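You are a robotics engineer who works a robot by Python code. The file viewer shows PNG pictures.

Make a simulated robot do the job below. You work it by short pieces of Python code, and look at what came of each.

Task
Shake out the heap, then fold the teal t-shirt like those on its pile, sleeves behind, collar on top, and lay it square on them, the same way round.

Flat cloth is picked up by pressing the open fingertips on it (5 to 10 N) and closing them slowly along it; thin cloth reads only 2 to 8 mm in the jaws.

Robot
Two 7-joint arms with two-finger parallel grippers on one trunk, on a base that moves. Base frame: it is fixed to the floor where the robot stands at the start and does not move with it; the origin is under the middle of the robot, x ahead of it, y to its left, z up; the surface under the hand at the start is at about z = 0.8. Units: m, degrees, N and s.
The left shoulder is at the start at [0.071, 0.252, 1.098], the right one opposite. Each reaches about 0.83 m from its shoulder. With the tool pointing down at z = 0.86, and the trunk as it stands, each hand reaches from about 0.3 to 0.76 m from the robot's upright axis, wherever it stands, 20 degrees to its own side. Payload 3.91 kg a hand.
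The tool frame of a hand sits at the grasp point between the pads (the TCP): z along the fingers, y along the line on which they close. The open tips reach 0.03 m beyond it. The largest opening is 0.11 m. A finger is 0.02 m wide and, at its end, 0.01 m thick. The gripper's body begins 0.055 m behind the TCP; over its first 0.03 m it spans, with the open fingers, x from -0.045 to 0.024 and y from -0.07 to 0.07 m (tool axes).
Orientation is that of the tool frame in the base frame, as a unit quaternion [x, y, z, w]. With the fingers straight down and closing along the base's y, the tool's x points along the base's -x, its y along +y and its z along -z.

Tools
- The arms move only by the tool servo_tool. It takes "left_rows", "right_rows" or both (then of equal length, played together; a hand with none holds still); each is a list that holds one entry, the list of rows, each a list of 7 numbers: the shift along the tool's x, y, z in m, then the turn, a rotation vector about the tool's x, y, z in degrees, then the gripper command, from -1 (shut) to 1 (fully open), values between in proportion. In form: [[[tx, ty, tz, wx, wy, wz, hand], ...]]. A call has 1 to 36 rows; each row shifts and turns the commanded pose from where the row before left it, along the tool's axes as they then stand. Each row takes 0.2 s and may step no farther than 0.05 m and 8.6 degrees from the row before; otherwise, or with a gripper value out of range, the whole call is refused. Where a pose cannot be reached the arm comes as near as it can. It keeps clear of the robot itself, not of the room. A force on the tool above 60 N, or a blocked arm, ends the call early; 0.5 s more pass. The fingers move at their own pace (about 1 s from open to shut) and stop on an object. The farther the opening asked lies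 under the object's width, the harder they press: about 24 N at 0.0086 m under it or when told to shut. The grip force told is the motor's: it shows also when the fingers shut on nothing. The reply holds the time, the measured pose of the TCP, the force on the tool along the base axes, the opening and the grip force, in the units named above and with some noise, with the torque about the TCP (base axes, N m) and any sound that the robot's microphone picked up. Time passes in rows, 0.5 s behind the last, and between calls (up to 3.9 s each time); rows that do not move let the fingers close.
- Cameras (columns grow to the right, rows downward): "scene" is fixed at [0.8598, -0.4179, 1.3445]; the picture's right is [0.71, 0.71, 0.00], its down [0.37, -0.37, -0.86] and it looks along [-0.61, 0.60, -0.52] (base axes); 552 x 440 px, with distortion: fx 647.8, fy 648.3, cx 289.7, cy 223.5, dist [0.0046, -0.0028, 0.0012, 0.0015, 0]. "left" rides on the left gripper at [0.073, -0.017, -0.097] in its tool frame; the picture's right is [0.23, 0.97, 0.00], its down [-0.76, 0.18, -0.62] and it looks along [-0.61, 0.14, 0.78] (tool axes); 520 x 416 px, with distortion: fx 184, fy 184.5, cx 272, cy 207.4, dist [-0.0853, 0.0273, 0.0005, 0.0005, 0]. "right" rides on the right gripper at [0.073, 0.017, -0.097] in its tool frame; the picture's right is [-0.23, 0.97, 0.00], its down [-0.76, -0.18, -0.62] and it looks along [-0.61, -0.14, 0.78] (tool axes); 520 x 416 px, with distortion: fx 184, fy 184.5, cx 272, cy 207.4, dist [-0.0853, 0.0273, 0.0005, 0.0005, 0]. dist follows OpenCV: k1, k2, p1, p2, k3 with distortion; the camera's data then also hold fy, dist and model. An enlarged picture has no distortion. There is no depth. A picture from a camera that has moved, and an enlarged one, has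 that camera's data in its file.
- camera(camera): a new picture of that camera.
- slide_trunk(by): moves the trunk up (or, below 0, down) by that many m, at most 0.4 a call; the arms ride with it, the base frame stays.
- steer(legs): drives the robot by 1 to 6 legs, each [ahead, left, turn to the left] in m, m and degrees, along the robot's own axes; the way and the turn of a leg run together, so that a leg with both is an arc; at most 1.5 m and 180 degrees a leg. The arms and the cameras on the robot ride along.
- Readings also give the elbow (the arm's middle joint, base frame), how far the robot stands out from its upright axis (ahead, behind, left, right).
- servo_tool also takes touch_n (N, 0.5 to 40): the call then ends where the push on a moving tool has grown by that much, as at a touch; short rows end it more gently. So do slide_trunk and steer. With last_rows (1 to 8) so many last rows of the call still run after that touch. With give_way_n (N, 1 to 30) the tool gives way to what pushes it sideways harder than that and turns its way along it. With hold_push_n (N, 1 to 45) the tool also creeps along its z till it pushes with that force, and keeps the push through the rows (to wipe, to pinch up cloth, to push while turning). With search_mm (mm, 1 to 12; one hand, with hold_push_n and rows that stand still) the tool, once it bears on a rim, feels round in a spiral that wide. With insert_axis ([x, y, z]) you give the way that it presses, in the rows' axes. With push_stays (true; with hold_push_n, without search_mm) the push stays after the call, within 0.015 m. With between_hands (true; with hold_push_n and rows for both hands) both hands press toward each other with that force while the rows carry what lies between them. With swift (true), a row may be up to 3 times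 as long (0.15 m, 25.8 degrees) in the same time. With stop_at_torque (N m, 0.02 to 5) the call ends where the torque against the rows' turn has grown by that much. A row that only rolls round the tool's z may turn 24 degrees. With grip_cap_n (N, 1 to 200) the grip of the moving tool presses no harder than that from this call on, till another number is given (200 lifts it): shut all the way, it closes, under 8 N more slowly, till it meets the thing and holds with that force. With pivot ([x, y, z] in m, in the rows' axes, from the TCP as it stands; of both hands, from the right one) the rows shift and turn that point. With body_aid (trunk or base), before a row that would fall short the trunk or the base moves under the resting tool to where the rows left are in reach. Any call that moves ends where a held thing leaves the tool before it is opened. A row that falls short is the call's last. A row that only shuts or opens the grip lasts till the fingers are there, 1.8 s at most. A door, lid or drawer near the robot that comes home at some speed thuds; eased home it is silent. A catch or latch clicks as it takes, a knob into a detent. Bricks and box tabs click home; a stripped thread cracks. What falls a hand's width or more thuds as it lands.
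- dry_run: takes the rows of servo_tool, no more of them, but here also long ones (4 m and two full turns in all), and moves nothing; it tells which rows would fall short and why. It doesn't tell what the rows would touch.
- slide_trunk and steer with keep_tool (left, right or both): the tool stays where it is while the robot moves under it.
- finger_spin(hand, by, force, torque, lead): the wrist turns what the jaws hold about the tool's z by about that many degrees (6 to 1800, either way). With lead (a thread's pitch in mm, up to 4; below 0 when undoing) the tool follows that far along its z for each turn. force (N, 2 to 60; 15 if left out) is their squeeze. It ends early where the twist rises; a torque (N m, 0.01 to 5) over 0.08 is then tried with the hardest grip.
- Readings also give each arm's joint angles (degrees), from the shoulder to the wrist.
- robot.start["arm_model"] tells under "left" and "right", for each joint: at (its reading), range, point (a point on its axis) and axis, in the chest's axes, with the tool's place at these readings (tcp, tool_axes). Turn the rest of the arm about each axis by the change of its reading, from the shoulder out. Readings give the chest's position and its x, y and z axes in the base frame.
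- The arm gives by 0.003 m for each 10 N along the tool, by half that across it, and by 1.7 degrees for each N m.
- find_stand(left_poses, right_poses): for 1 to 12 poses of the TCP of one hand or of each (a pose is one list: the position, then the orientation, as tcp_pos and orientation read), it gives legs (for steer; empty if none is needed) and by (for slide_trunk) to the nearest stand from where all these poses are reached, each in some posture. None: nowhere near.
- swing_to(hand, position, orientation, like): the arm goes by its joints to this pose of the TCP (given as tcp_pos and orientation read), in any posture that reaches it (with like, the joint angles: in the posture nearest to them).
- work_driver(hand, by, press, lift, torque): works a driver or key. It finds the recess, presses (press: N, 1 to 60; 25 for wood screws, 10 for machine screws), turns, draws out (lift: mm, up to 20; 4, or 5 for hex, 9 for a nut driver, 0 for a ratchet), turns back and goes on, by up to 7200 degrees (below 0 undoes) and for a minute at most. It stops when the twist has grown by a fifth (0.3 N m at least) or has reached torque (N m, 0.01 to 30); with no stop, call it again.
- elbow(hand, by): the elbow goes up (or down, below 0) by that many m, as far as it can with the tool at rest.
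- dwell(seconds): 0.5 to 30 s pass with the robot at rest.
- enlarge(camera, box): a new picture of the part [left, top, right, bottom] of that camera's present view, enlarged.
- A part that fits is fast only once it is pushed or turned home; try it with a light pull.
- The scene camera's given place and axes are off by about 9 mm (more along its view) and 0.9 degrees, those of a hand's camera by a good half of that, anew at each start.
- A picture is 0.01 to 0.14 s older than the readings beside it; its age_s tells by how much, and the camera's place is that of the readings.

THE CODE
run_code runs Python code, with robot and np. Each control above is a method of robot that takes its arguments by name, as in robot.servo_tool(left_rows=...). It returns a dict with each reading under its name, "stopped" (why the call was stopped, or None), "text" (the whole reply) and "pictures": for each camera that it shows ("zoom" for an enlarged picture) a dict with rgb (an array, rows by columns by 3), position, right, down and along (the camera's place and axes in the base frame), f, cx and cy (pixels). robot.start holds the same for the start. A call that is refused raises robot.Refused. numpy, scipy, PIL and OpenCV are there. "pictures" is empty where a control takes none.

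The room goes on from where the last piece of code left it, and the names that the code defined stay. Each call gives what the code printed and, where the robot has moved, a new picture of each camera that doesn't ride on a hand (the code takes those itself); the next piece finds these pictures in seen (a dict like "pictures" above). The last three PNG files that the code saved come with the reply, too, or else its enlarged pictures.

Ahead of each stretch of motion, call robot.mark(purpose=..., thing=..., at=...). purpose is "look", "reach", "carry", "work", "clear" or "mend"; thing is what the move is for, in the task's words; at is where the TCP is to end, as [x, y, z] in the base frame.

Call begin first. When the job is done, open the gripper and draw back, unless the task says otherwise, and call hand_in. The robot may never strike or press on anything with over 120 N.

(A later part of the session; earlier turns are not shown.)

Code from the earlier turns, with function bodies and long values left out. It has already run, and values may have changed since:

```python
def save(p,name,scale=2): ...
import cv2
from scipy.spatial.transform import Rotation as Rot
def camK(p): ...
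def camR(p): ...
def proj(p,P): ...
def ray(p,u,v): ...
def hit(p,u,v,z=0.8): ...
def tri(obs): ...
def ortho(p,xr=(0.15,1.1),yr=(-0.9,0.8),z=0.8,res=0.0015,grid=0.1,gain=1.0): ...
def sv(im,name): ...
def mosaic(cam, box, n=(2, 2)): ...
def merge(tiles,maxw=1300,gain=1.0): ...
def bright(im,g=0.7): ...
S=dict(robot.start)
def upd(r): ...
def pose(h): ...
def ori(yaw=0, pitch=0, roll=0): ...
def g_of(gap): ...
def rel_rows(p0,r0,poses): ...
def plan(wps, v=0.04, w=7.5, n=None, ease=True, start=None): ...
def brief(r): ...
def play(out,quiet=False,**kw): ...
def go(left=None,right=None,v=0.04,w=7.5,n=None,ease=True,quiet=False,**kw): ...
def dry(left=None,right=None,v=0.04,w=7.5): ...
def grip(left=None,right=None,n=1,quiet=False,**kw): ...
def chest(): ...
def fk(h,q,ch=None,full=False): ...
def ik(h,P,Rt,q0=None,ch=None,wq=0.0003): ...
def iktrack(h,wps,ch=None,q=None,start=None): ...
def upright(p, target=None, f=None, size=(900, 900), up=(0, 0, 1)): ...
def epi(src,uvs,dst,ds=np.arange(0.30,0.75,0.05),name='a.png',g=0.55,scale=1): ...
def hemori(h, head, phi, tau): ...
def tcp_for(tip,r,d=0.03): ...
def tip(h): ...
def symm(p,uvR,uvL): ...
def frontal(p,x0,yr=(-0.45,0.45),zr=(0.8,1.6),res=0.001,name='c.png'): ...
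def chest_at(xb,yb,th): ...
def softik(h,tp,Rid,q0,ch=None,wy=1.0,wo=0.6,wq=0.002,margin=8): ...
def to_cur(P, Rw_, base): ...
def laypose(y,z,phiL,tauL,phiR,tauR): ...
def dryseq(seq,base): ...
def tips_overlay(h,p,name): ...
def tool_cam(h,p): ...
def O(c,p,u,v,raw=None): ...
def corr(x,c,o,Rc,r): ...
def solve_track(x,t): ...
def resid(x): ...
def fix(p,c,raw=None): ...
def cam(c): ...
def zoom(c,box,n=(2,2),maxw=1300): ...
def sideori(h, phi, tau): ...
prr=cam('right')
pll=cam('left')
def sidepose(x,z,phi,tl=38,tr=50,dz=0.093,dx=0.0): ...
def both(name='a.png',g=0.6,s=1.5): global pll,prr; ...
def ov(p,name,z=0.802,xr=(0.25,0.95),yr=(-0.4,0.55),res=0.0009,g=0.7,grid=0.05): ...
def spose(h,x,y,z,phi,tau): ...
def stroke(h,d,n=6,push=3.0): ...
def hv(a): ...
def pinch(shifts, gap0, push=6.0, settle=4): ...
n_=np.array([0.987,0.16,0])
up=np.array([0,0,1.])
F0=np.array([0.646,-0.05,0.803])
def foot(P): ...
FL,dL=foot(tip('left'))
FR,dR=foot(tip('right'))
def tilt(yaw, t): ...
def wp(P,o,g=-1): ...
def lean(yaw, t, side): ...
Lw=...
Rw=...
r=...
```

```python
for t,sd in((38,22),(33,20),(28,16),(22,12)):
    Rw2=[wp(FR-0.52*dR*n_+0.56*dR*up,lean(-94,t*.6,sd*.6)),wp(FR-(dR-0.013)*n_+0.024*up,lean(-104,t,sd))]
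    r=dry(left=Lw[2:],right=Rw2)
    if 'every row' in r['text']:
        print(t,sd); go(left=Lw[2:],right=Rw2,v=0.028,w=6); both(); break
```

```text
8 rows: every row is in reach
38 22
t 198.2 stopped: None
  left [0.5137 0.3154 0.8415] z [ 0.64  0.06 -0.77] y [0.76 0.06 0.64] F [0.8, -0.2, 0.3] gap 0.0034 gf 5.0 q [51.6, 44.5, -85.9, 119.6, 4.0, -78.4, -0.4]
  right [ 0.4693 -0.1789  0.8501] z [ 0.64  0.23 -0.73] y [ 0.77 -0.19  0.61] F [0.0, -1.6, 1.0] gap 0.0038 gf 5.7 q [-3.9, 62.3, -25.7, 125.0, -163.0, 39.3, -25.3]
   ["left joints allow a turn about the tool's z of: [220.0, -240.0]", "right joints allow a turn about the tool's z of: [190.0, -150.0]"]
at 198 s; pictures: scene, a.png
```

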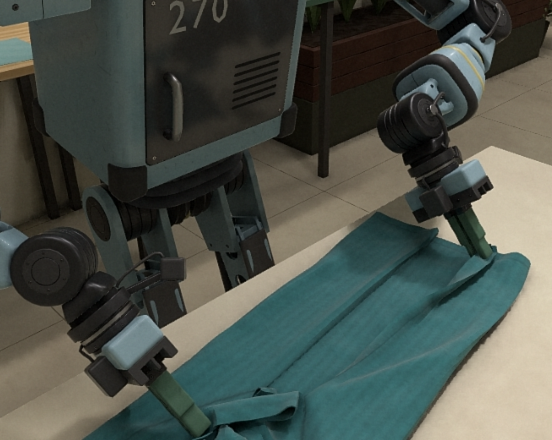

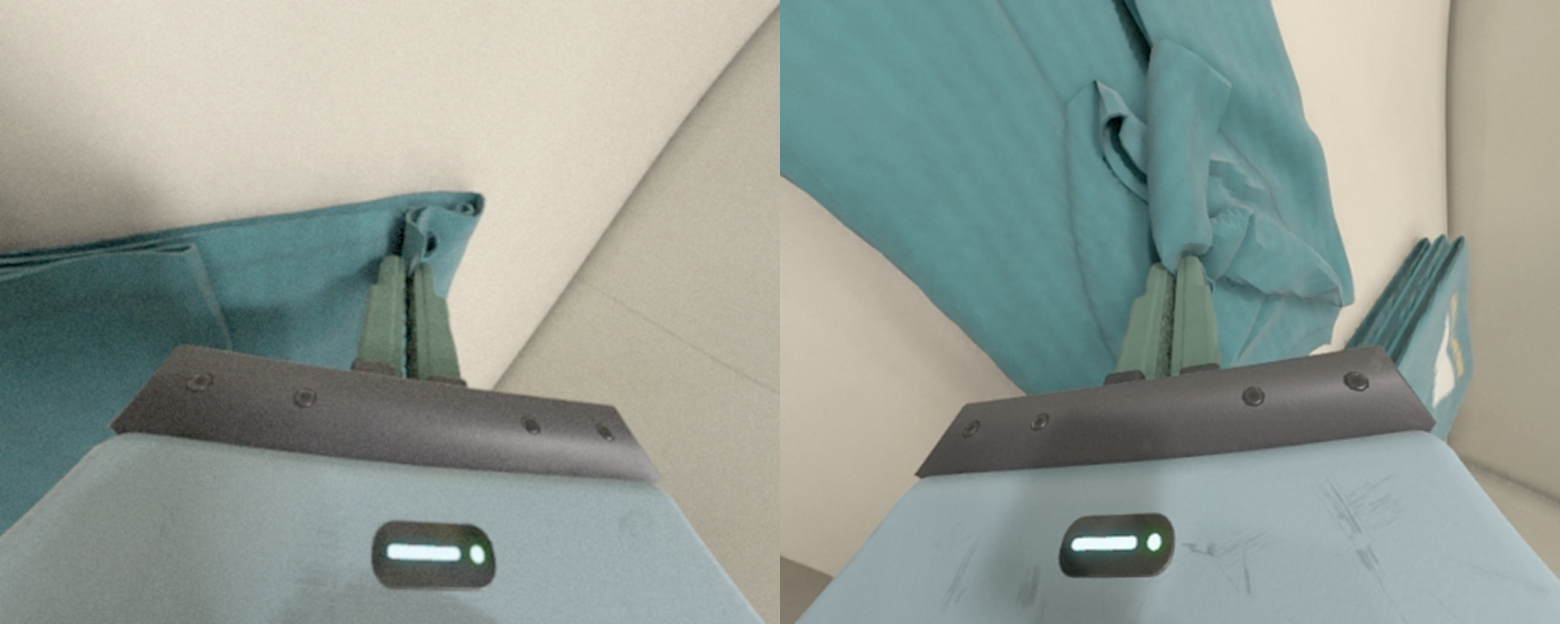

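```python
R22=zoom('right',[0,0,520,290],(3,2),1800); S22=zoom('scene',[60,170,552,440],(3,2),1400)
def fl(im,xr,yr,res):
    im=im.copy()
    def px(x,y): return (int((yr[1]-y)/res),int((xr[1]-x)/res))
    cv2.line(im,px(0.685,-0.30),px(0.579,0.355),(255,0,0),1); return im
xr=(0.28,0.78); yr=(-0.42,0.42)
i1=fl(ov(R22,'a.png',xr=xr,yr=yr,res=0.0007,z=0.808),xr,yr,0.0007); i2=fl(ov(S22,'a.png',xr=xr,yr=yr,res=0.0007,z=0.808),xr,yr,0.0007)
sv(i1,'a.png'); sv(i2,'b.png')
Rz=zoom('right',[200,10,400,250],(2,2)); sv(bright(Rz['rgb'],0.7),'c.png')
```

```text
at 198 s; pictures: a.png, b.png, c.png
```

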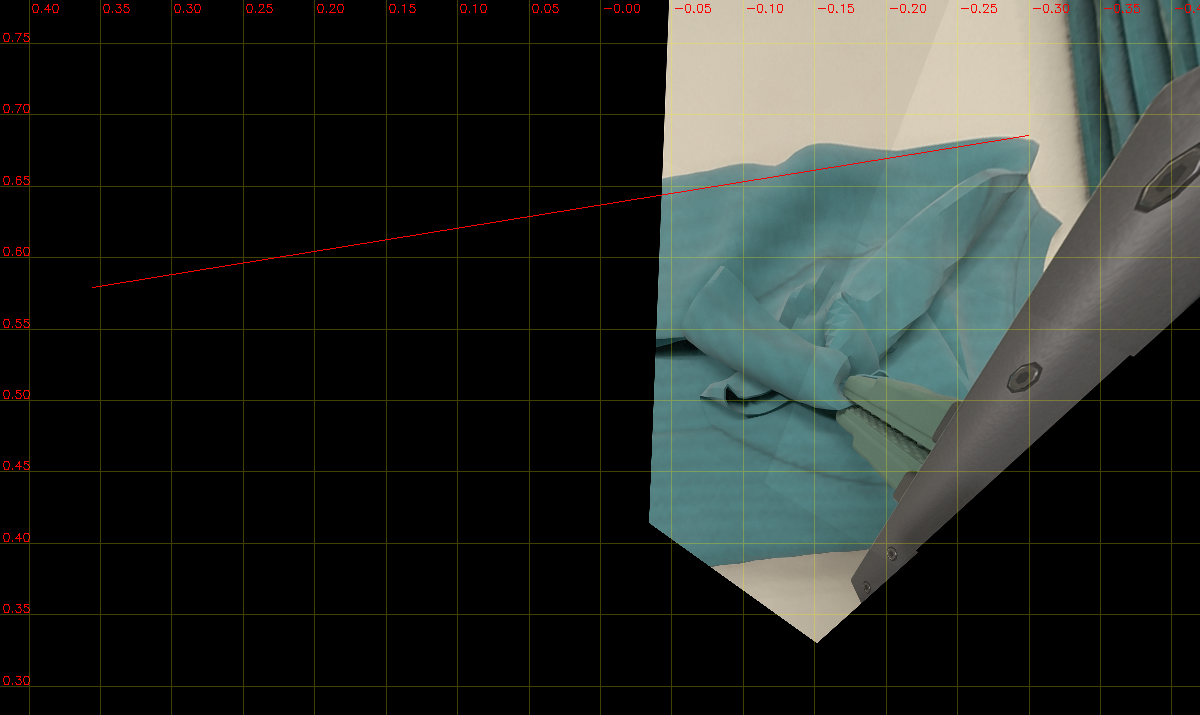

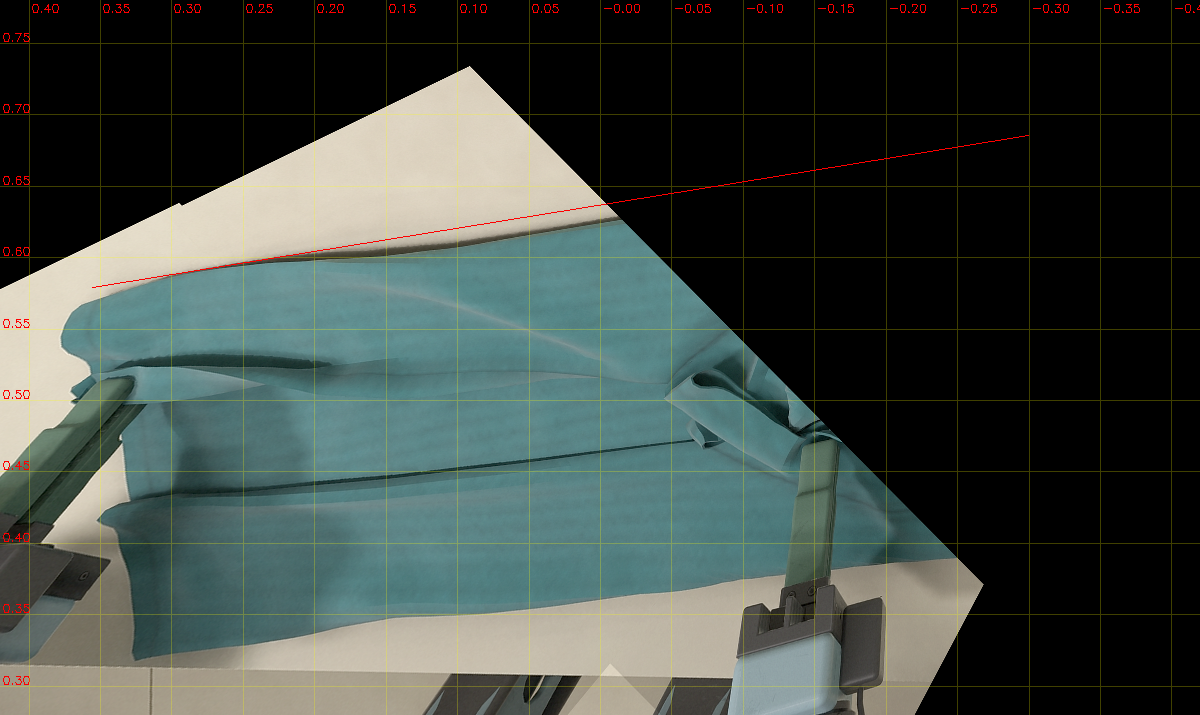

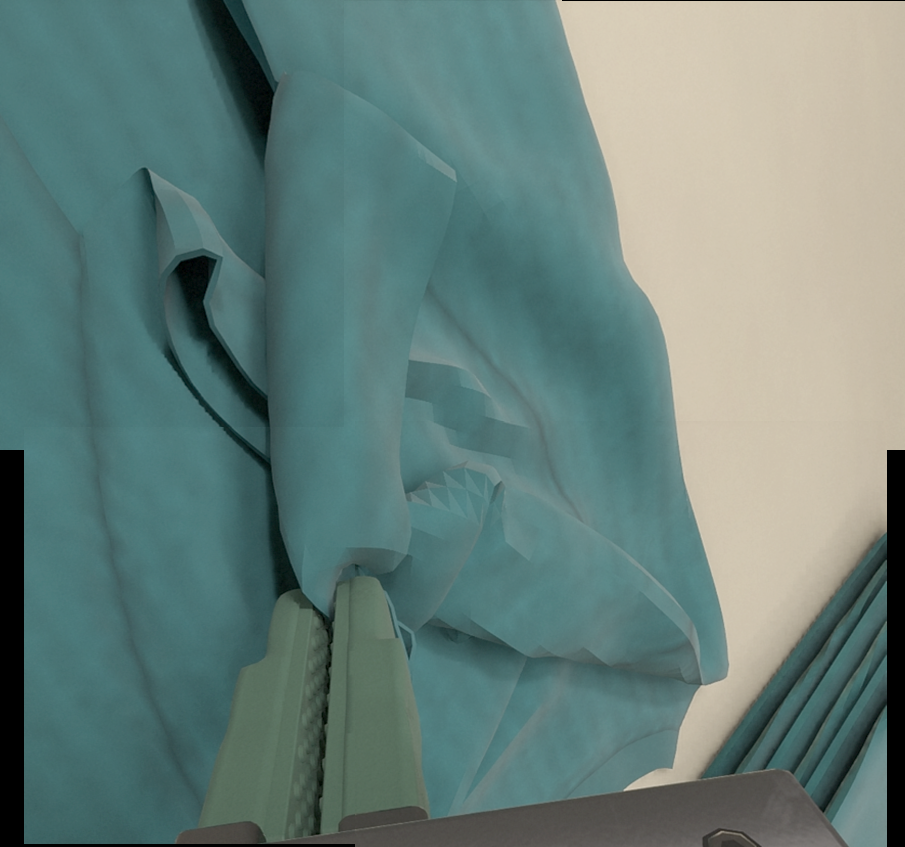

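```python
robot.mark(purpose='clear',thing='teal t-shirt',at=[0.5,-0.17,1.0])
grip(left=g_of(0.022),right=g_of(0.022),quiet=True)
pL,rL=pose('left'); pR,rR=pose('right')
Lw=[(pL+[-0.03,0,0.018],rL,g_of(0.022)),([0.49,0.26,0.95],tilt(-75,15),g_of(0.03)),([0.52,0.16,1.05],ori(-60,8,0),g_of(0.04))]
Rw=[(pR+[-0.028,-0.006,0.02],rR,g_of(0.022)),([0.46,-0.19,0.94],lean(-70,16,12),g_of(0.04)),([0.47,-0.18,1.0],ori(-25,3,0),g_of(0.06))]
r=dry(left=Lw,right=Rw)
if 'every row' in r['text']:
    go(left=Lw,right=Rw,v=0.035)
    R23=zoom('right',[60,0,520,250],(3,2),1800)
    ov(R23,'a.png',xr=(0.33,0.75),yr=(-0.38,0.1),res=0.00045,z=0.81)
    S23=zoom('scene',[60,170,552,440],(3,2),1400); sv(bright(S23['rgb'],0.65),'b.png'); both('c.png')
```

```text
14 rows: every row is in reach
t 202.6 stopped: None
  left [0.5191 0.16   1.0497] z [ 0.07 -0.12 -0.99] y [0.87 0.5  0.  ] F [0.0, 0.3, 0.0] gap 0.0394 gf 0.0 q [82.0, 20.8, -71.0, 109.1, 73.7, -99.5, 22.8]
  right [ 0.4693 -0.18    1.0007] z [ 0.05 -0.02 -1.  ] y [ 0.42  0.91 -0.  ] F [0.1, -0.1, -0.1] gap 0.0598 gf 0.0 q [49.2, 61.2, -41.4, 128.3, -110.3, 103.8, -100.7]
   ["left joints allow a turn about the tool's z of: [190.0, -150.0]", "right joints allow a turn about the tool's z of: [270.0, -70.0]"]
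at 203 s; pictures: scene, a.png, b.png, c.png
```

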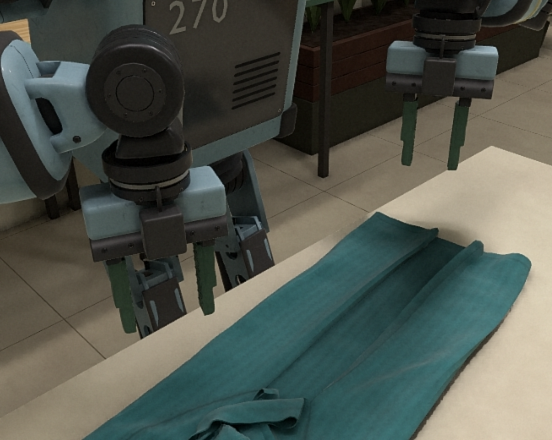

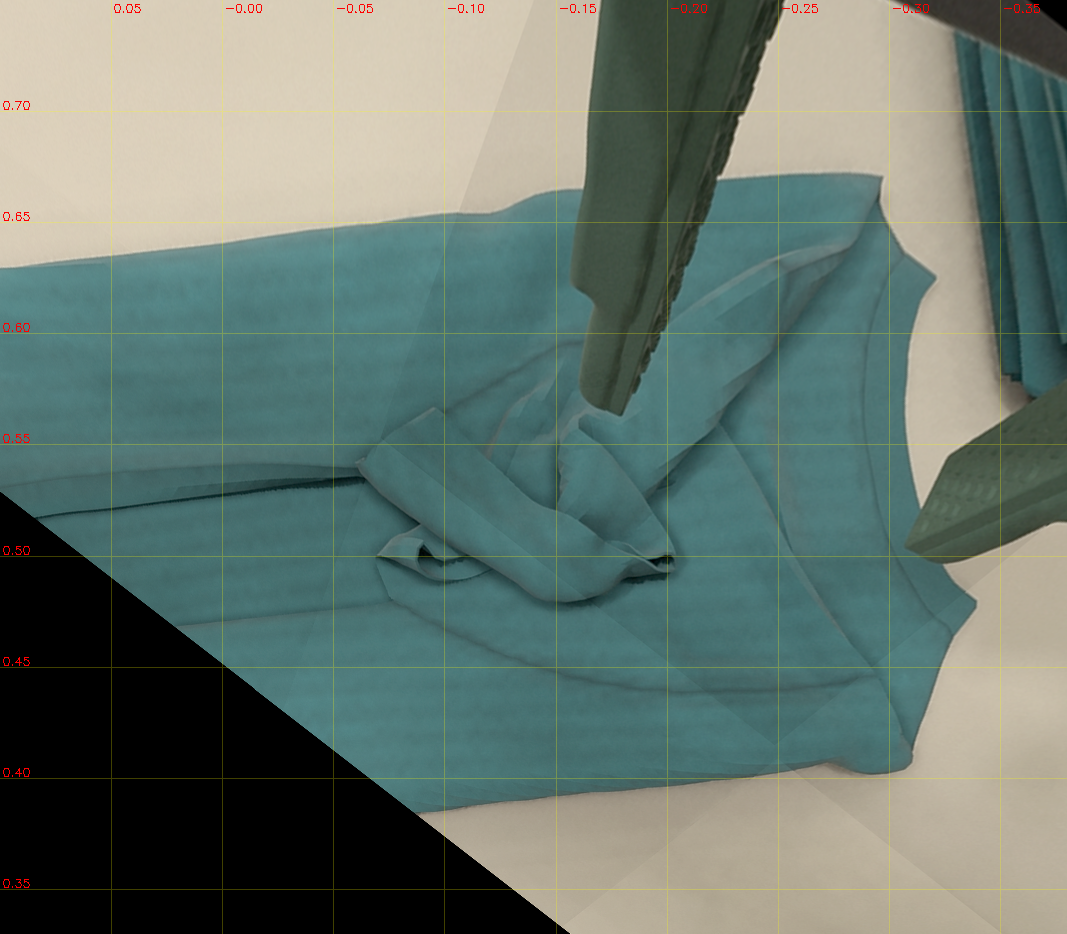

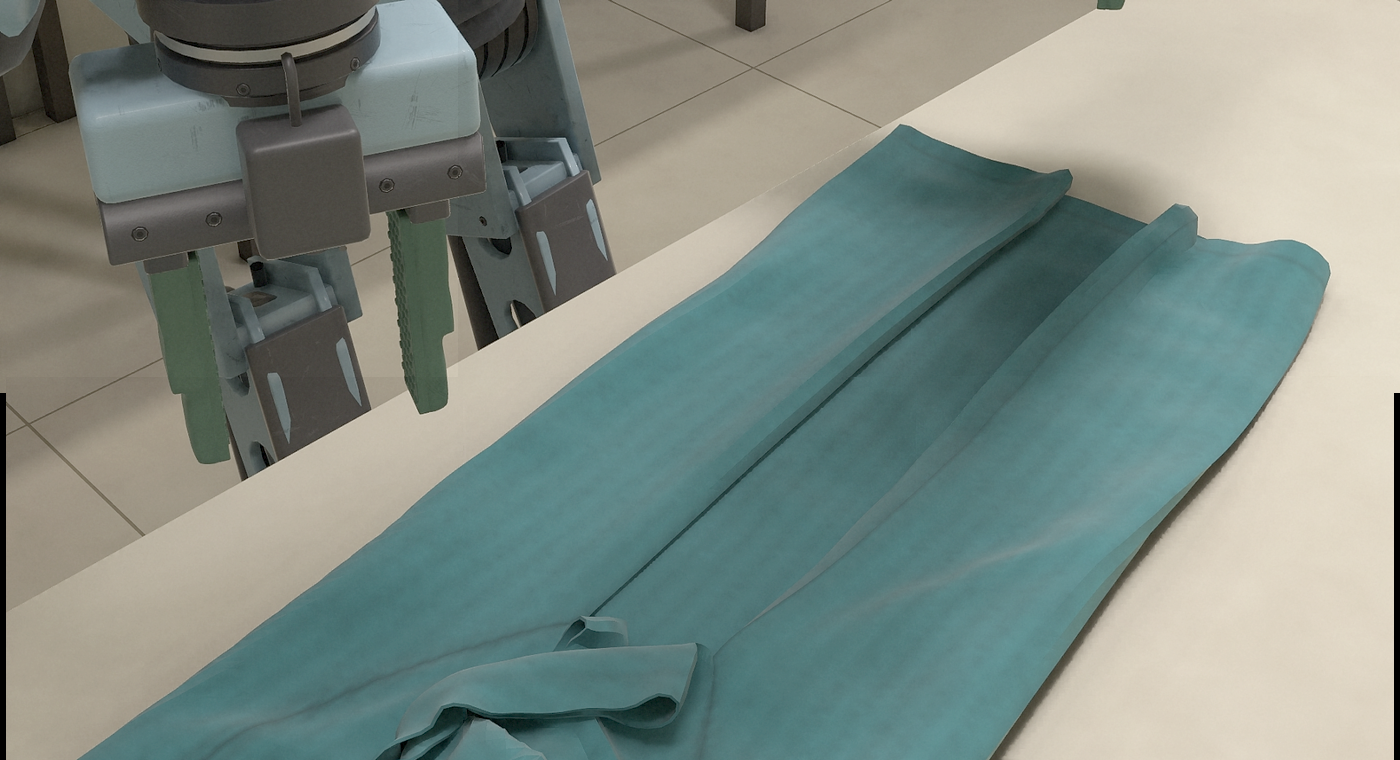

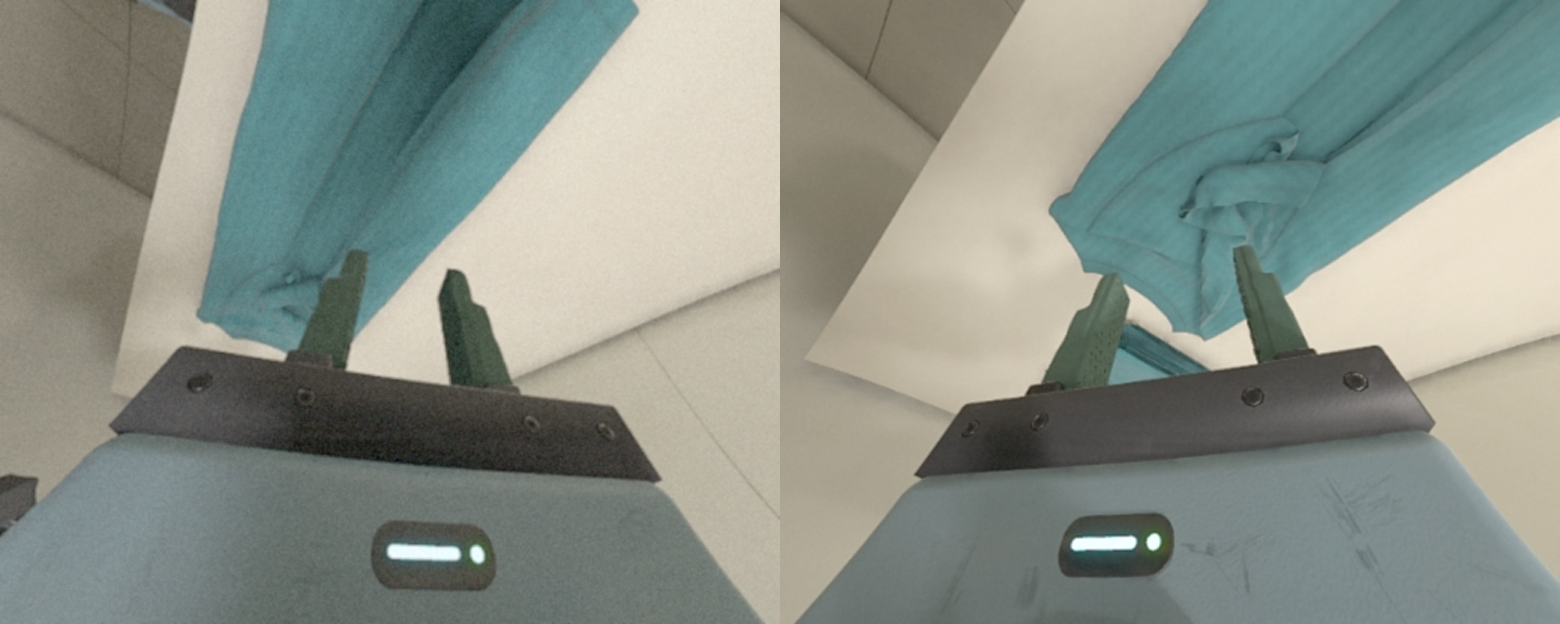

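```python
ps=cam('scene'); pl=cam('left'); pr=cam('right')
save(ps,'s.png') if False else None
from PIL import Image
Image.fromarray(ps['rgb']).resize((1104,880)).save('s.png')
Image.fromarray(pl['rgb']).resize((1040,832)).save('l.png')
Image.fromarray(pr['rgb']).resize((1040,832)).save('r.png')
print(S.keys())
```

```text
dict_keys(['stopped', 'text', 't', 'left_tcp_pos', 'left_orientation', 'left_contact_force', 'left_wrist_torque', 'left_finger_gap', 'left_gripper_force', 'left_joint angles', 'left_elbow', 'right_tcp_pos', 'right_orientation', 'right_contact_force', 'right_wrist_torque', 'right_finger_gap', 'right_gripper_force', 'right_joint angles', 'right_elbow', 'trunk travel left (down, up)', 'robot x, y, heading', 'stands out', 'chest position', 'chest axes', 'pictures', 'arm_model', "right joints allow a turn about the tool's z of", 'taken', 'left_mean force', 'right_mean force', "left joints allow a turn about the tool's z of", 'stopped in row 4 (right hand)'])
at 203 s; pictures: s.png, l.png, r.png
```

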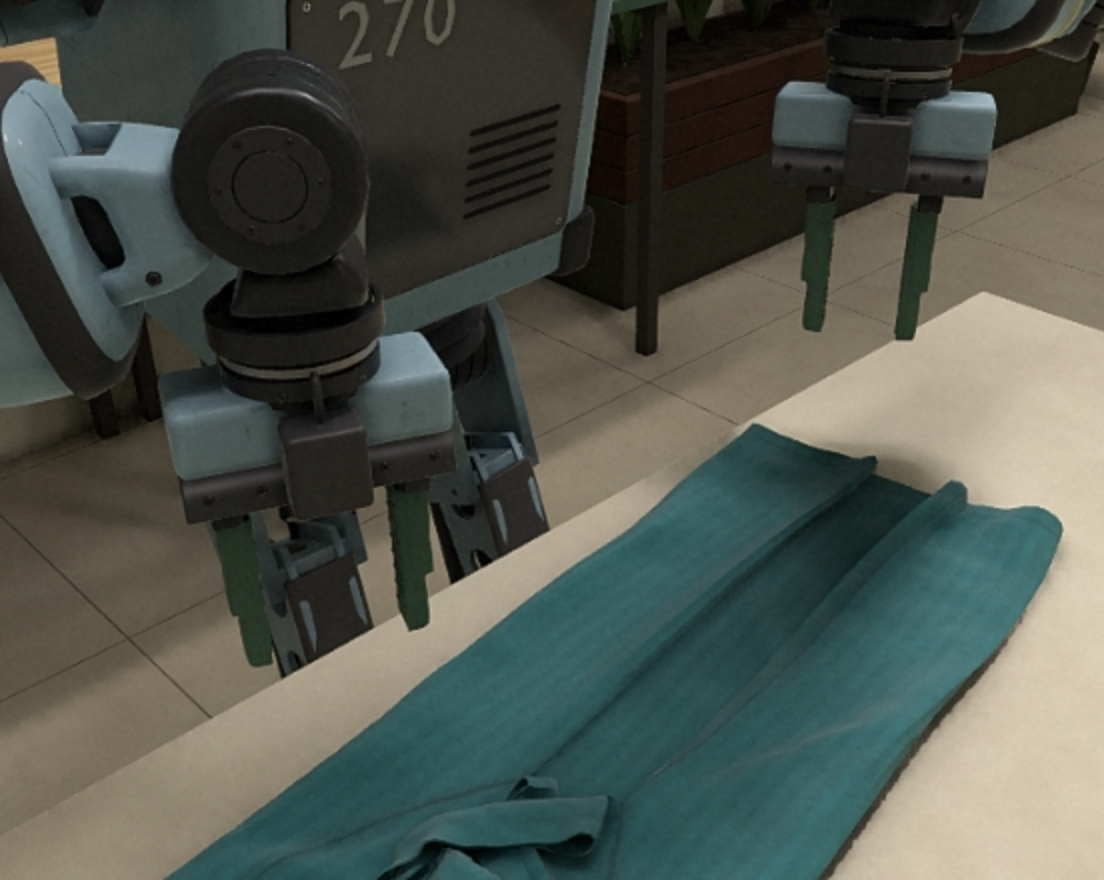

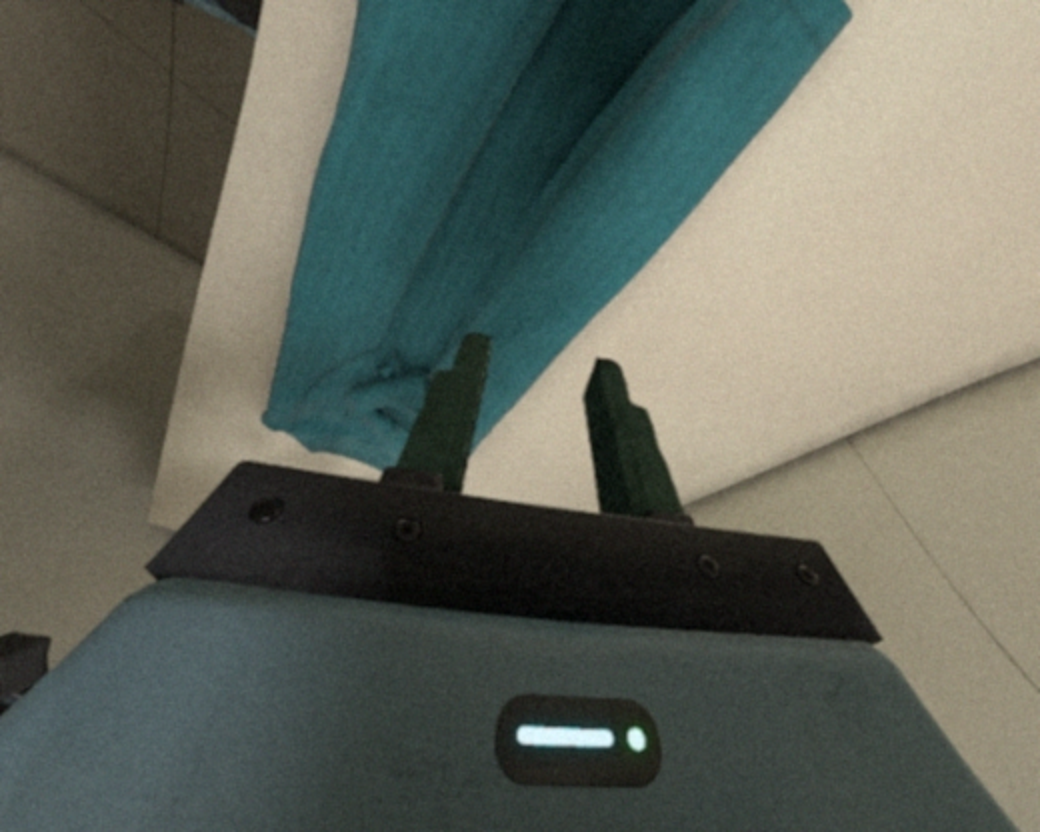

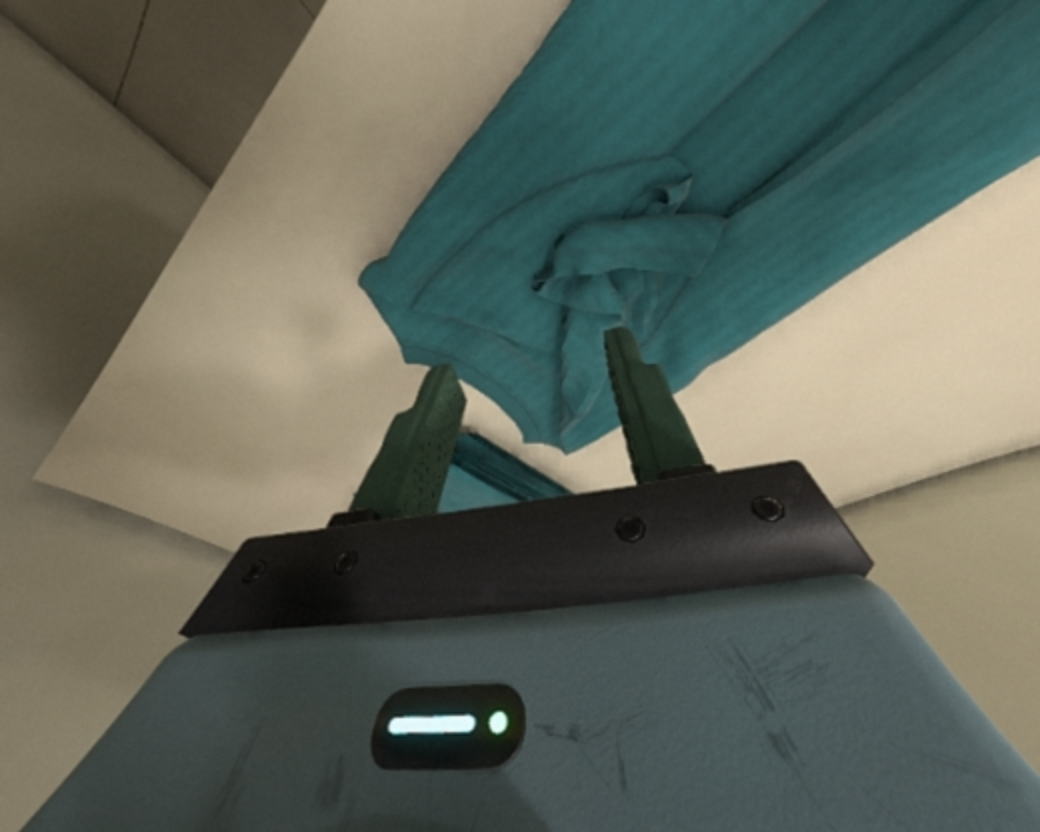

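```python
print(S['trunk travel left (down, up)'],S['chest position'],S['chest axes'],S['stands out'],S['robot x, y, heading'])
im=ov(pr,'o1.png',z=0.812,xr=(0.3,0.8),yr=(-0.45,0.05),res=0.0006)
im=ov(ps,'o2.png',z=0.808,xr=(0.25,0.8),yr=(-0.3,0.45),res=0.0008)
```

```text
[-0.501, 0.013] [0.1153, 0.1294, 1.2515] [[0.9833, 0.0014, -0.1818], [-0.0014, 1.0, 0.0001], [0.1818, 0.0002, 0.9833]] [0.45, 0.28, 0.41, 0.61] [0.1201, 0.1323, 0.1]
at 203 s; pictures: o1.png, o2.png
```

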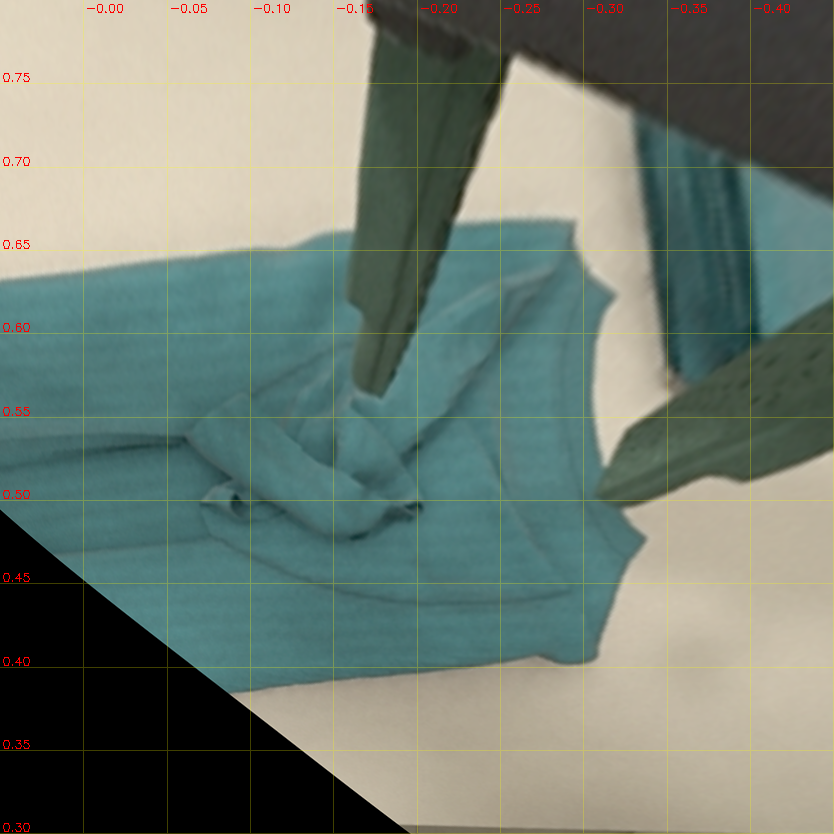

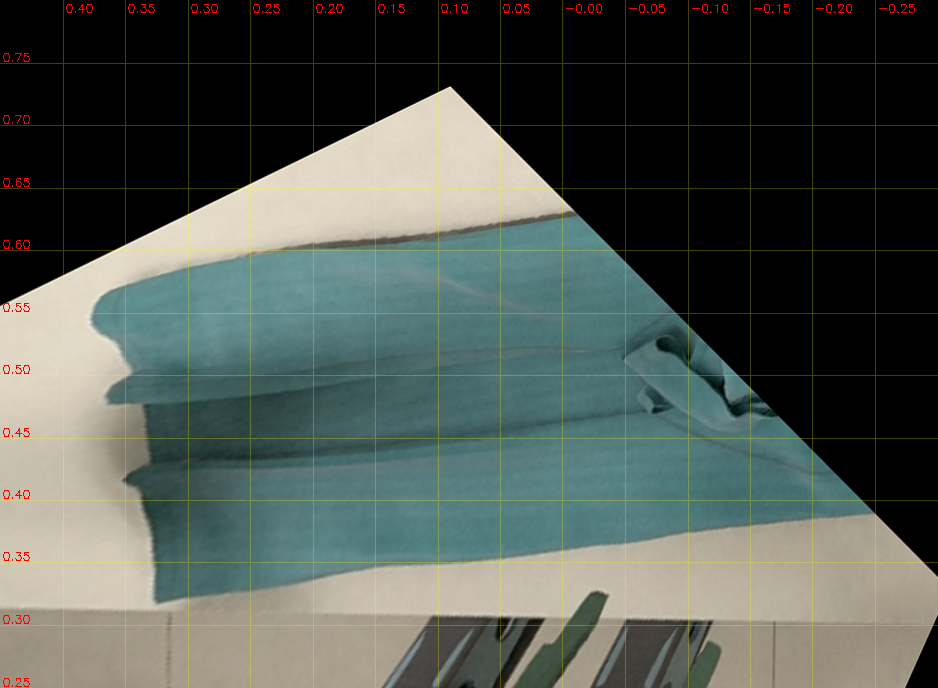

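```python
robot.mark(purpose='reach',thing='teal t-shirt (shoulder corners)',at=[0.42,-0.293,0.835])
r=upd(robot.steer(legs=[[0,-0.29,0]])); brief(r); print(S['robot x, y, heading'])
r=upd(robot.slide_trunk(by=-0.09)); brief(r); print(S['chest position'],S['chest axes'],S['stands out'])
both('a.png')
oP=tilt(5,5)
PR=np.array([0.419,-0.292,0.812]); PL=np.array([0.650,-0.279,0.812])
r=dry(left=[wp(PL+[0,0,0.05],oP,g_of(0.044)),wp(PL,oP,g_of(0.044))],right=[wp(PR+[0,0,0.05],oP,g_of(0.044)),wp(PR,oP,g_of(0.044))])
for h,P in(('left',PL),('right',PR)): print(ik(h,tcp_for(P,oP),oP))
```

```text
t 205.6 stopped: None
  left [ 0.5204 -0.1334  1.0498] z [ 0.07 -0.12 -0.99] y [0.87 0.5  0.  ] F [0.1, 0.0, 0.1] gap 0.0394 gf 0.0 q [82.0, 20.7, -71.0, 109.0, 73.7, -99.4, 22.6]
  right [ 0.4698 -0.473   1.0001] z [ 0.05 -0.02 -1.  ] y [ 0.43  0.9  -0.  ] F [0.1, -0.2, -0.3] gap 0.0598 gf 0.2 q [49.1, 61.2, -41.4, 128.2, -110.3, 103.7, -100.6]
[0.1219, -0.1635, 0.0]
t 207.3 stopped: None
  left [ 0.5201 -0.1324  0.961 ] z [ 0.08 -0.12 -0.99] y [0.87 0.5  0.  ] F [0.1, -0.1, 0.1] gap 0.0394 gf 0.1 q [87.2, 17.1, -60.6, 118.2, 68.4, -112.0, 27.5]
  right [ 0.4699 -0.4715  0.9119] z [ 0.05 -0.03 -1.  ] y [ 0.43  0.9  -0.  ] F [0.1, -0.3, -0.4] gap 0.0598 gf 0.0 q [59.7, 66.8, -37.8, 137.7, -107.4, 102.8, -95.6]
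[0.163, -0.1623, 1.1575] [[0.9016, 0.0012, -0.4325], [-0.0014, 1.0, -0.0001], [0.4325, 0.0006, 0.9016]] [0.45, 0.29, 0.39, 0.63]
12 rows: left hand would fall short: row 10, 11, 12 (row 10: the arm would meet the robot's body; short by 0.005 m and 2.0 degrees; the last pose is in reach with the trunk moved by -0.1 m; with body_aid the robot looks for a place from which the rows are in reach)
(array([ 92.68506359, -20.8258119 , -68.73385185,  40.48775818,
        51.53066208, -95.73671417,  61.50574298]), np.float64(5.484560405239736e-05), np.float64(0.013677539395018137))
(array([  61.97036272,   37.7496964 ,  -61.44267125,  138.08921406,
       -124.25045614,  107.05352959, -102.06366152]), np.float64(8.438908623564519e-06), np.float64(0.0030467740194976118))
at 207 s; pictures: scene, a.png
```

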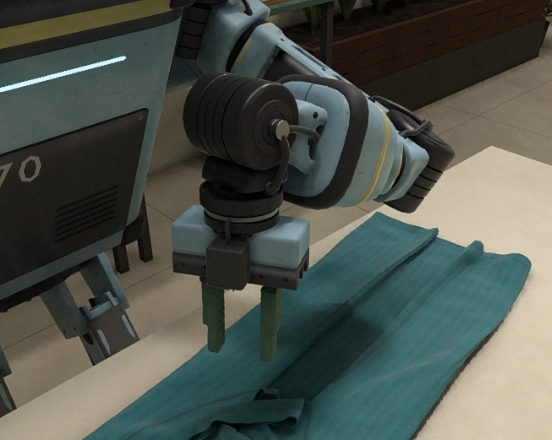

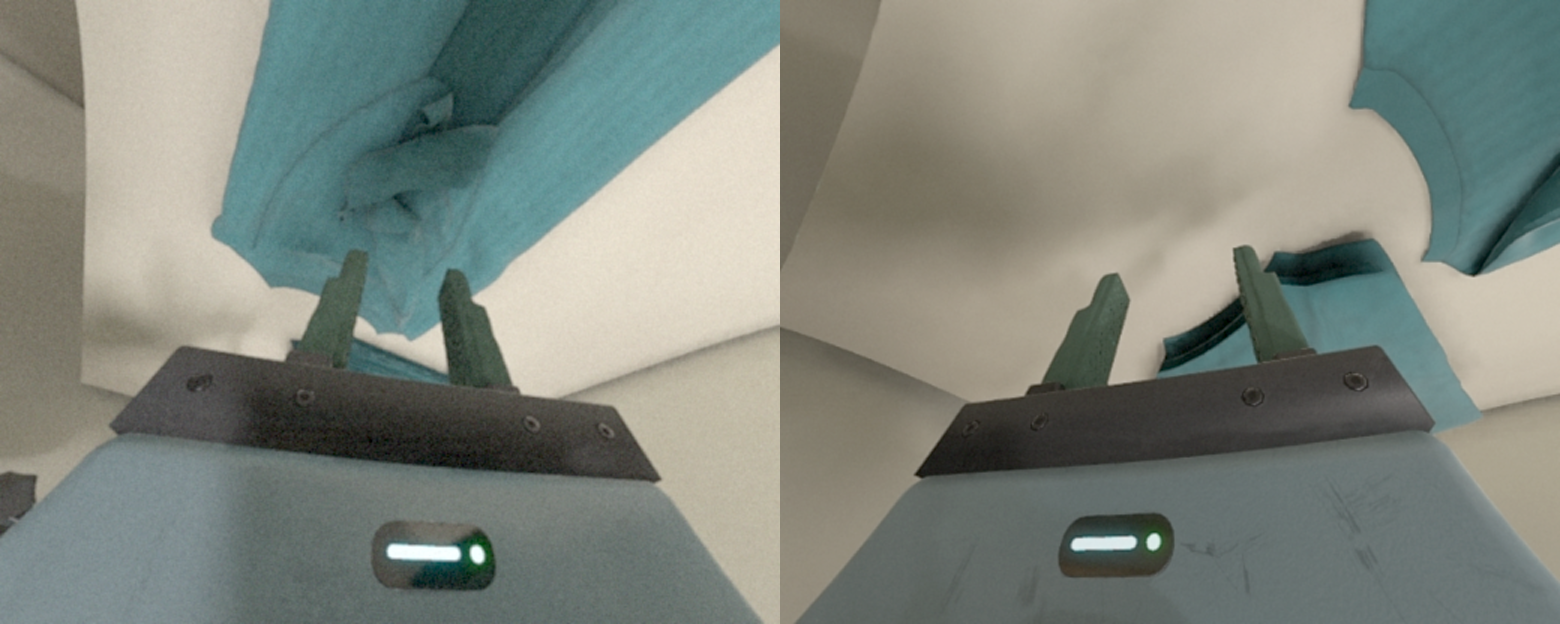

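```python
def sh(r): return 'OK' if 'every row' in r['text'] else r['text'][:260]
import io,contextlib
def qdry(**k):
    with contextlib.redirect_stdout(io.StringIO()): r=dry(**k)
    return sh(r)
for side in (0,-10,-20,10,20):
  for t in (5,0):
    oL=lean(5,t,side)
    print(side,t,np.round(oL.apply([0,0,1]),2),qdry(left=[wp(PL+[0,0,0.05],oL,0),wp(PL,oL,0),wp(PL-[0,0,0.012],oL,0)],right=[wp(PR+[0,0,0.05],oP,0),wp(PR,oP,0),wp(PR-[0,0,0.012],oP,0)]))
for dy in(-0.03,-0.06):
    oL=lean(5,5,0)
    b=(0.122,-0.1635+dy,0)
    f=lambda P,o:wp(*to_cur(P,o,b),0)
    print(dy,qdry(left=[f(PL+[0,0,0.05],oL),f(PL,oL),f(PL-[0,0,0.012],oL)],right=[f(PR+[0,0,0.05],oP),f(PR,oP),f(PR-[0,0,0.012],oP)]))
im=ov(prr,'o1.png',z=0.806,xr=(0.35,0.75),yr=(-0.5,-0.15),res=0.0005,grid=0.02)
im=ov(pll,'o2.png',z=0.81,xr=(0.35,0.75),yr=(-0.4,0.0),res=0.0005,grid=0.02)
```

```text
0 5 [-0.01  0.09 -1.  ] left hand would fall short: row 10, 11, 12 (row 10: the arm would meet the robot's body; short by 0.011 m and 2.0 degrees; the last pose is in reach with the trunk moved by -0.1 m; with body_aid the robot looks for a place from which the rows are in reach)
0 0 [ 0.  0. -1.] OK
-10 5 [ 0.17  0.1  -0.98] OK
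-10 0 [ 0.17  0.02 -0.98] OK
-20 5 [ 0.33  0.11 -0.94] OK
-20 0 [ 0.34  0.03 -0.94] OK
10 5 [-0.18  0.07 -0.98] left hand would fall short: row 9, 10, 11, 12, 13 (row 9: the arm would meet the robot's body; short by 0.01 m and 5.0 degrees; no clear posture reaches the last pose from here; it does with the base 0.1 m ahead and 0.0 to the left; it does with the tool turne
10 0 [-0.17 -0.02 -0.98] left hand would fall short: row 10, 11, 12, 13 (row 10: the arm would meet the robot's body; short by 0.007 m and 3.0 degrees; the last pose is in reach with the trunk moved by -0.05 m; with body_aid the robot looks for a place from which the rows are in reach
20 5 [-0.35  0.05 -0.94] left hand would fall short: row 8, 9, 10, 11, 12, 13 (row 8: the arm would meet the robot's body; short by 0.012 m and 5.0 degrees; no clear posture reaches the last pose from here; it does with the base 0.071 m ahead and -0.071 to the left; it does with the t
20 0 [-0.34 -0.03 -0.94] left hand would fall short: row 8, 9, 10, 11, 12, 13 (row 8: the arm would meet the robot's body; short by 0.003 m and 1.0 degrees; no clear posture reaches the last pose from here; it does with the base 0.1 m ahead and 0.0 to the left; it does with the tool t
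-0.03 OK
-0.06 OK
at 207 s; pictures: scene, o1.png, o2.png
```

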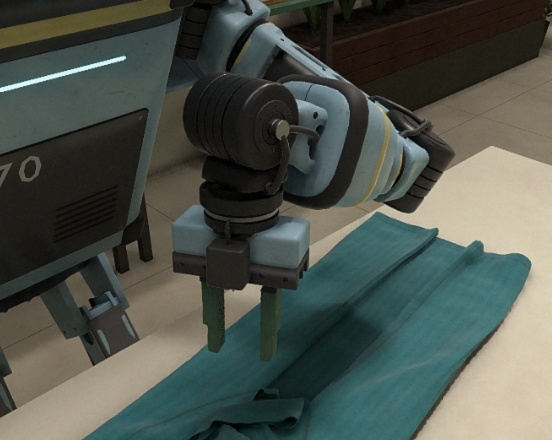

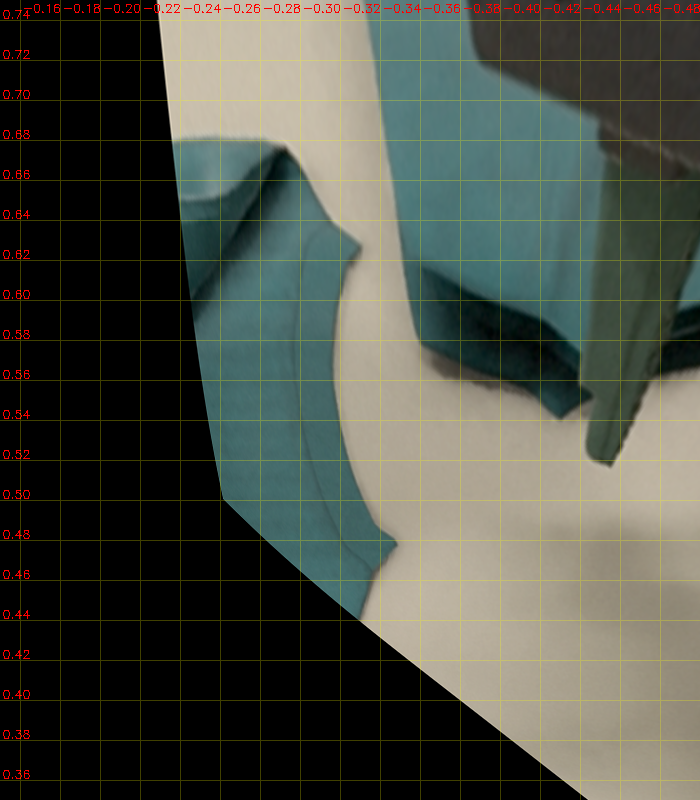

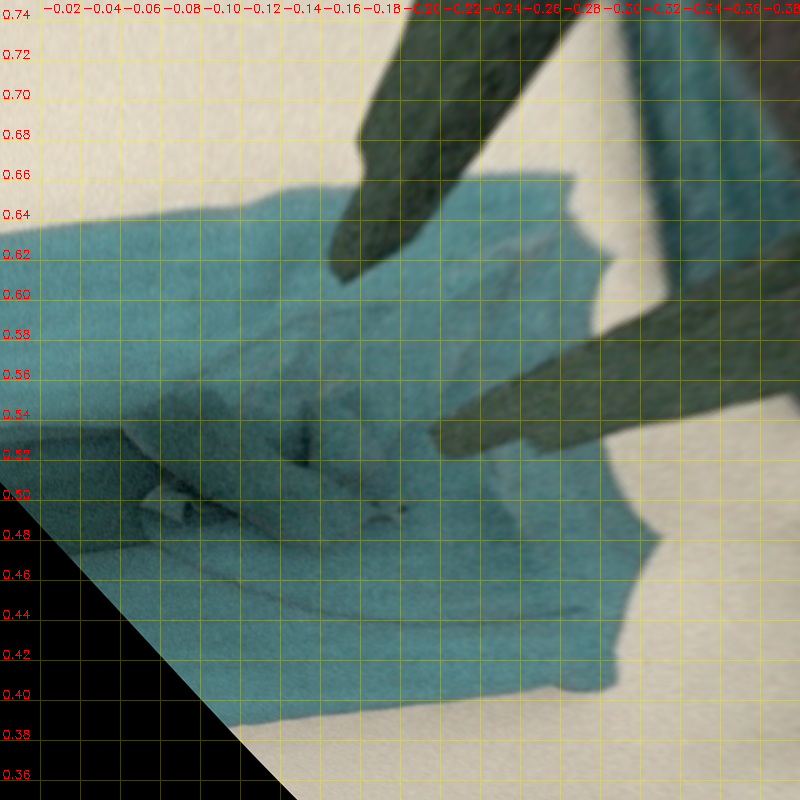

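```python
oR=lean(5,5,0); oL=lean(5,5,-12)
R0_=np.array([0.424,-0.284,0.812]); L0_=np.array([0.648,-0.267,0.812]); ax=np.array([-0.135,0.99,0])
for (bx,by) in[(0.08,0.02),(0.04,0.04),(0.02,0.08)]:
  for tE in(-30,-15,0):
    b=(bx,by,0); f=lambda P,o:wp(*to_cur(P,o,b),0)
    Rm=R0_+ax*0.24+[0,0,0.26]; Lm=L0_+ax*0.24+[0,0,0.26]
    Re=R0_+ax*0.47+[0,0,0.025]; Le=L0_+ax*0.47+[0,0,0.025]
    print(b,tE,qdry(left=[f(Lm,lean(5,0,-12)),f(Le,lean(5,tE,-12))],right=[f(Rm,lean(5,0,0)),f(Re,lean(5,tE,0))]))
Ru=R0_+ax*0.06+[0,0,0.26]; Lu=L0_+ax*0.06+[0,0,0.26]
for sd in(-12,-25):
  print(qdry(left=[wp(L0_+[0,0,.05],oL),wp(L0_,oL),wp(Lu,lean(5,0,sd))],right=[wp(R0_+[0,0,.05],oR),wp(R0_,oR),wp(Ru,lean(5,0,0))]))
```

```text
(0.08, 0.02, 0) -30 right hand would fall short: row 20, 21, 22, 23, 24 (row 20: the arm would meet the robot's body; short by 0.035 m and 3.0 degrees; no clear posture reaches the last pose from here; it does with the base 0.0 m ahead and 0.2 to the left and the trunk moved by -
(0.08, 0.02, 0) -15 right hand would fall short: row 22, 23, 24 (row 22: the arm would meet the robot's body; short by 0.028 m and 1.0 degrees; no clear posture reaches the last pose from here; it does with the base 0.071 m ahead and 0.071 to the left; it does with the tool turne
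(0.08, 0.02, 0) 0 OK
(0.04, 0.04, 0) -30 right hand would fall short: row 21, 22, 23, 24 (row 21: the arm would meet the robot's body; short by 0.03 m and 2.0 degrees; no clear posture reaches the last pose from here; it does with the base 0.141 m ahead and 0.141 to the left; with body_aid the robot 
(0.04, 0.04, 0) -15 right hand would fall short: row 23, 24 (row 23: the arm would meet the robot's body; short by 0.01 m and 0.0 degrees; no clear posture reaches the last pose from here; it does with the base 0.0 m ahead and 0.2 to the left and the trunk moved by -0.15; with bo
(0.04, 0.04, 0) 0 OK
(0.02, 0.08, 0) -30 left hand would fall short: row 10, 11, 12 (row 10: the arm would meet the robot's body; short by 0.007 m and 4.0 degrees; another posture of the arm reaches the last pose; with body_aid the robot looks for a place from which the rows are in reach)
right hand 
(0.02, 0.08, 0) -15 left hand would fall short: row 10, 11, 12 (row 10: the arm would meet the robot's body; short by 0.006 m and 3.0 degrees; another posture of the arm reaches the last pose; with body_aid the robot looks for a place from which the rows are in reach)
(0.02, 0.08, 0) 0 left hand would fall short: row 10, 11, 12 (row 10: the arm would meet the robot's body; short by 0.006 m and 3.0 degrees; another posture of the arm reaches the last pose; with body_aid the robot looks for a place from which the rows are in reach)
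right hand would fall short: row 29 (row 29: the arm would meet the robot's body; short by 0.005 m and 0.0 degrees; the last pose is in reach with the trunk moved by -0.05 m; with body_aid the robot looks for a place from which the rows are in reach)
right hand would fall short: row 29 (row 29: the arm would meet the robot's body; short by 0.005 m and 0.0 degrees; the last pose is in reach with the trunk moved by -0.05 m; with body_aid the robot looks for a place from which the rows are in reach)
at 207 s; pictures: scene
```

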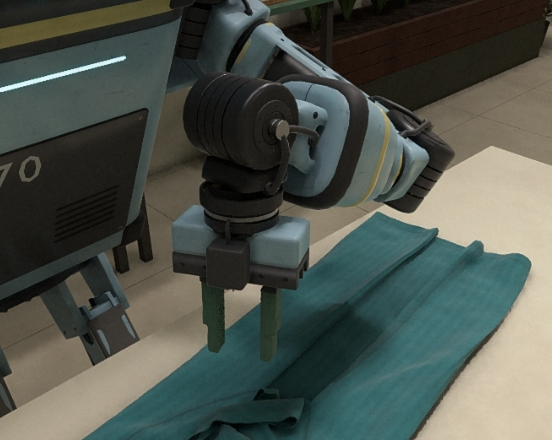

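```python
for dx,sd in[(0.02,0),(0.0,10),(0.02,10)]:
  Ru=R0_+ax*0.05+[dx,0,0.27]; Lu=L0_+ax*0.05+[dx,0,0.27]
  print(dx,sd,qdry(left=[wp(L0_+[0,0,.05],oL),wp(L0_,oL),wp(Lu,lean(5,0,-15))],right=[wp(R0_+[0,0,.05],oR),wp(R0_,oR),wp(Ru,lean(5,0,sd))]))
g0=g_of(0.044)
Lw=[wp(L0_+[-0.006,0,.04],oL,g0)]; Rw=[wp(R0_+[0,0,.04],oR,g0)]
print(qdry(left=Lw,right=Rw))
go(left=Lw,right=Rw)
both('a.png')
im=ov(prr,'o1.png',z=0.812,xr=(0.34,0.56),yr=(-0.39,-0.17),res=0.0003,grid=0.02)
im=ov(pll,'o2.png',z=0.812,xr=(0.55,0.77),yr=(-0.39,-0.17),res=0.0003,grid=0.02)
```

```text
0.02 0 OK
0.0 10 OK
0.02 10 OK
OK
t 209.9 stopped: None
  left [ 0.6352 -0.2692  0.8796] z [ 0.2   0.11 -0.97] y [-0.08  0.99  0.09] F [0.1, -0.2, 0.2] gap 0.0425 gf 0.1 q [95.7, -11.1, -77.7, 66.1, 52.6, -98.5, 76.2]
  right [ 0.4242 -0.2867  0.8807] z [-0.01  0.09 -1.  ] y [-0.09  0.99  0.09] F [0.1, -0.1, -0.2] gap 0.0446 gf 0.2 q [81.4, 39.7, -73.3, 139.6, -112.0, 99.9, -91.8]
   ["left joints allow a turn about the tool's z of: [250.0, -110.0]", "right joints allow a turn about the tool's z of: [270.0, -80.0]"]
at 210 s; pictures: scene, a.png, o1.png, o2.png
```

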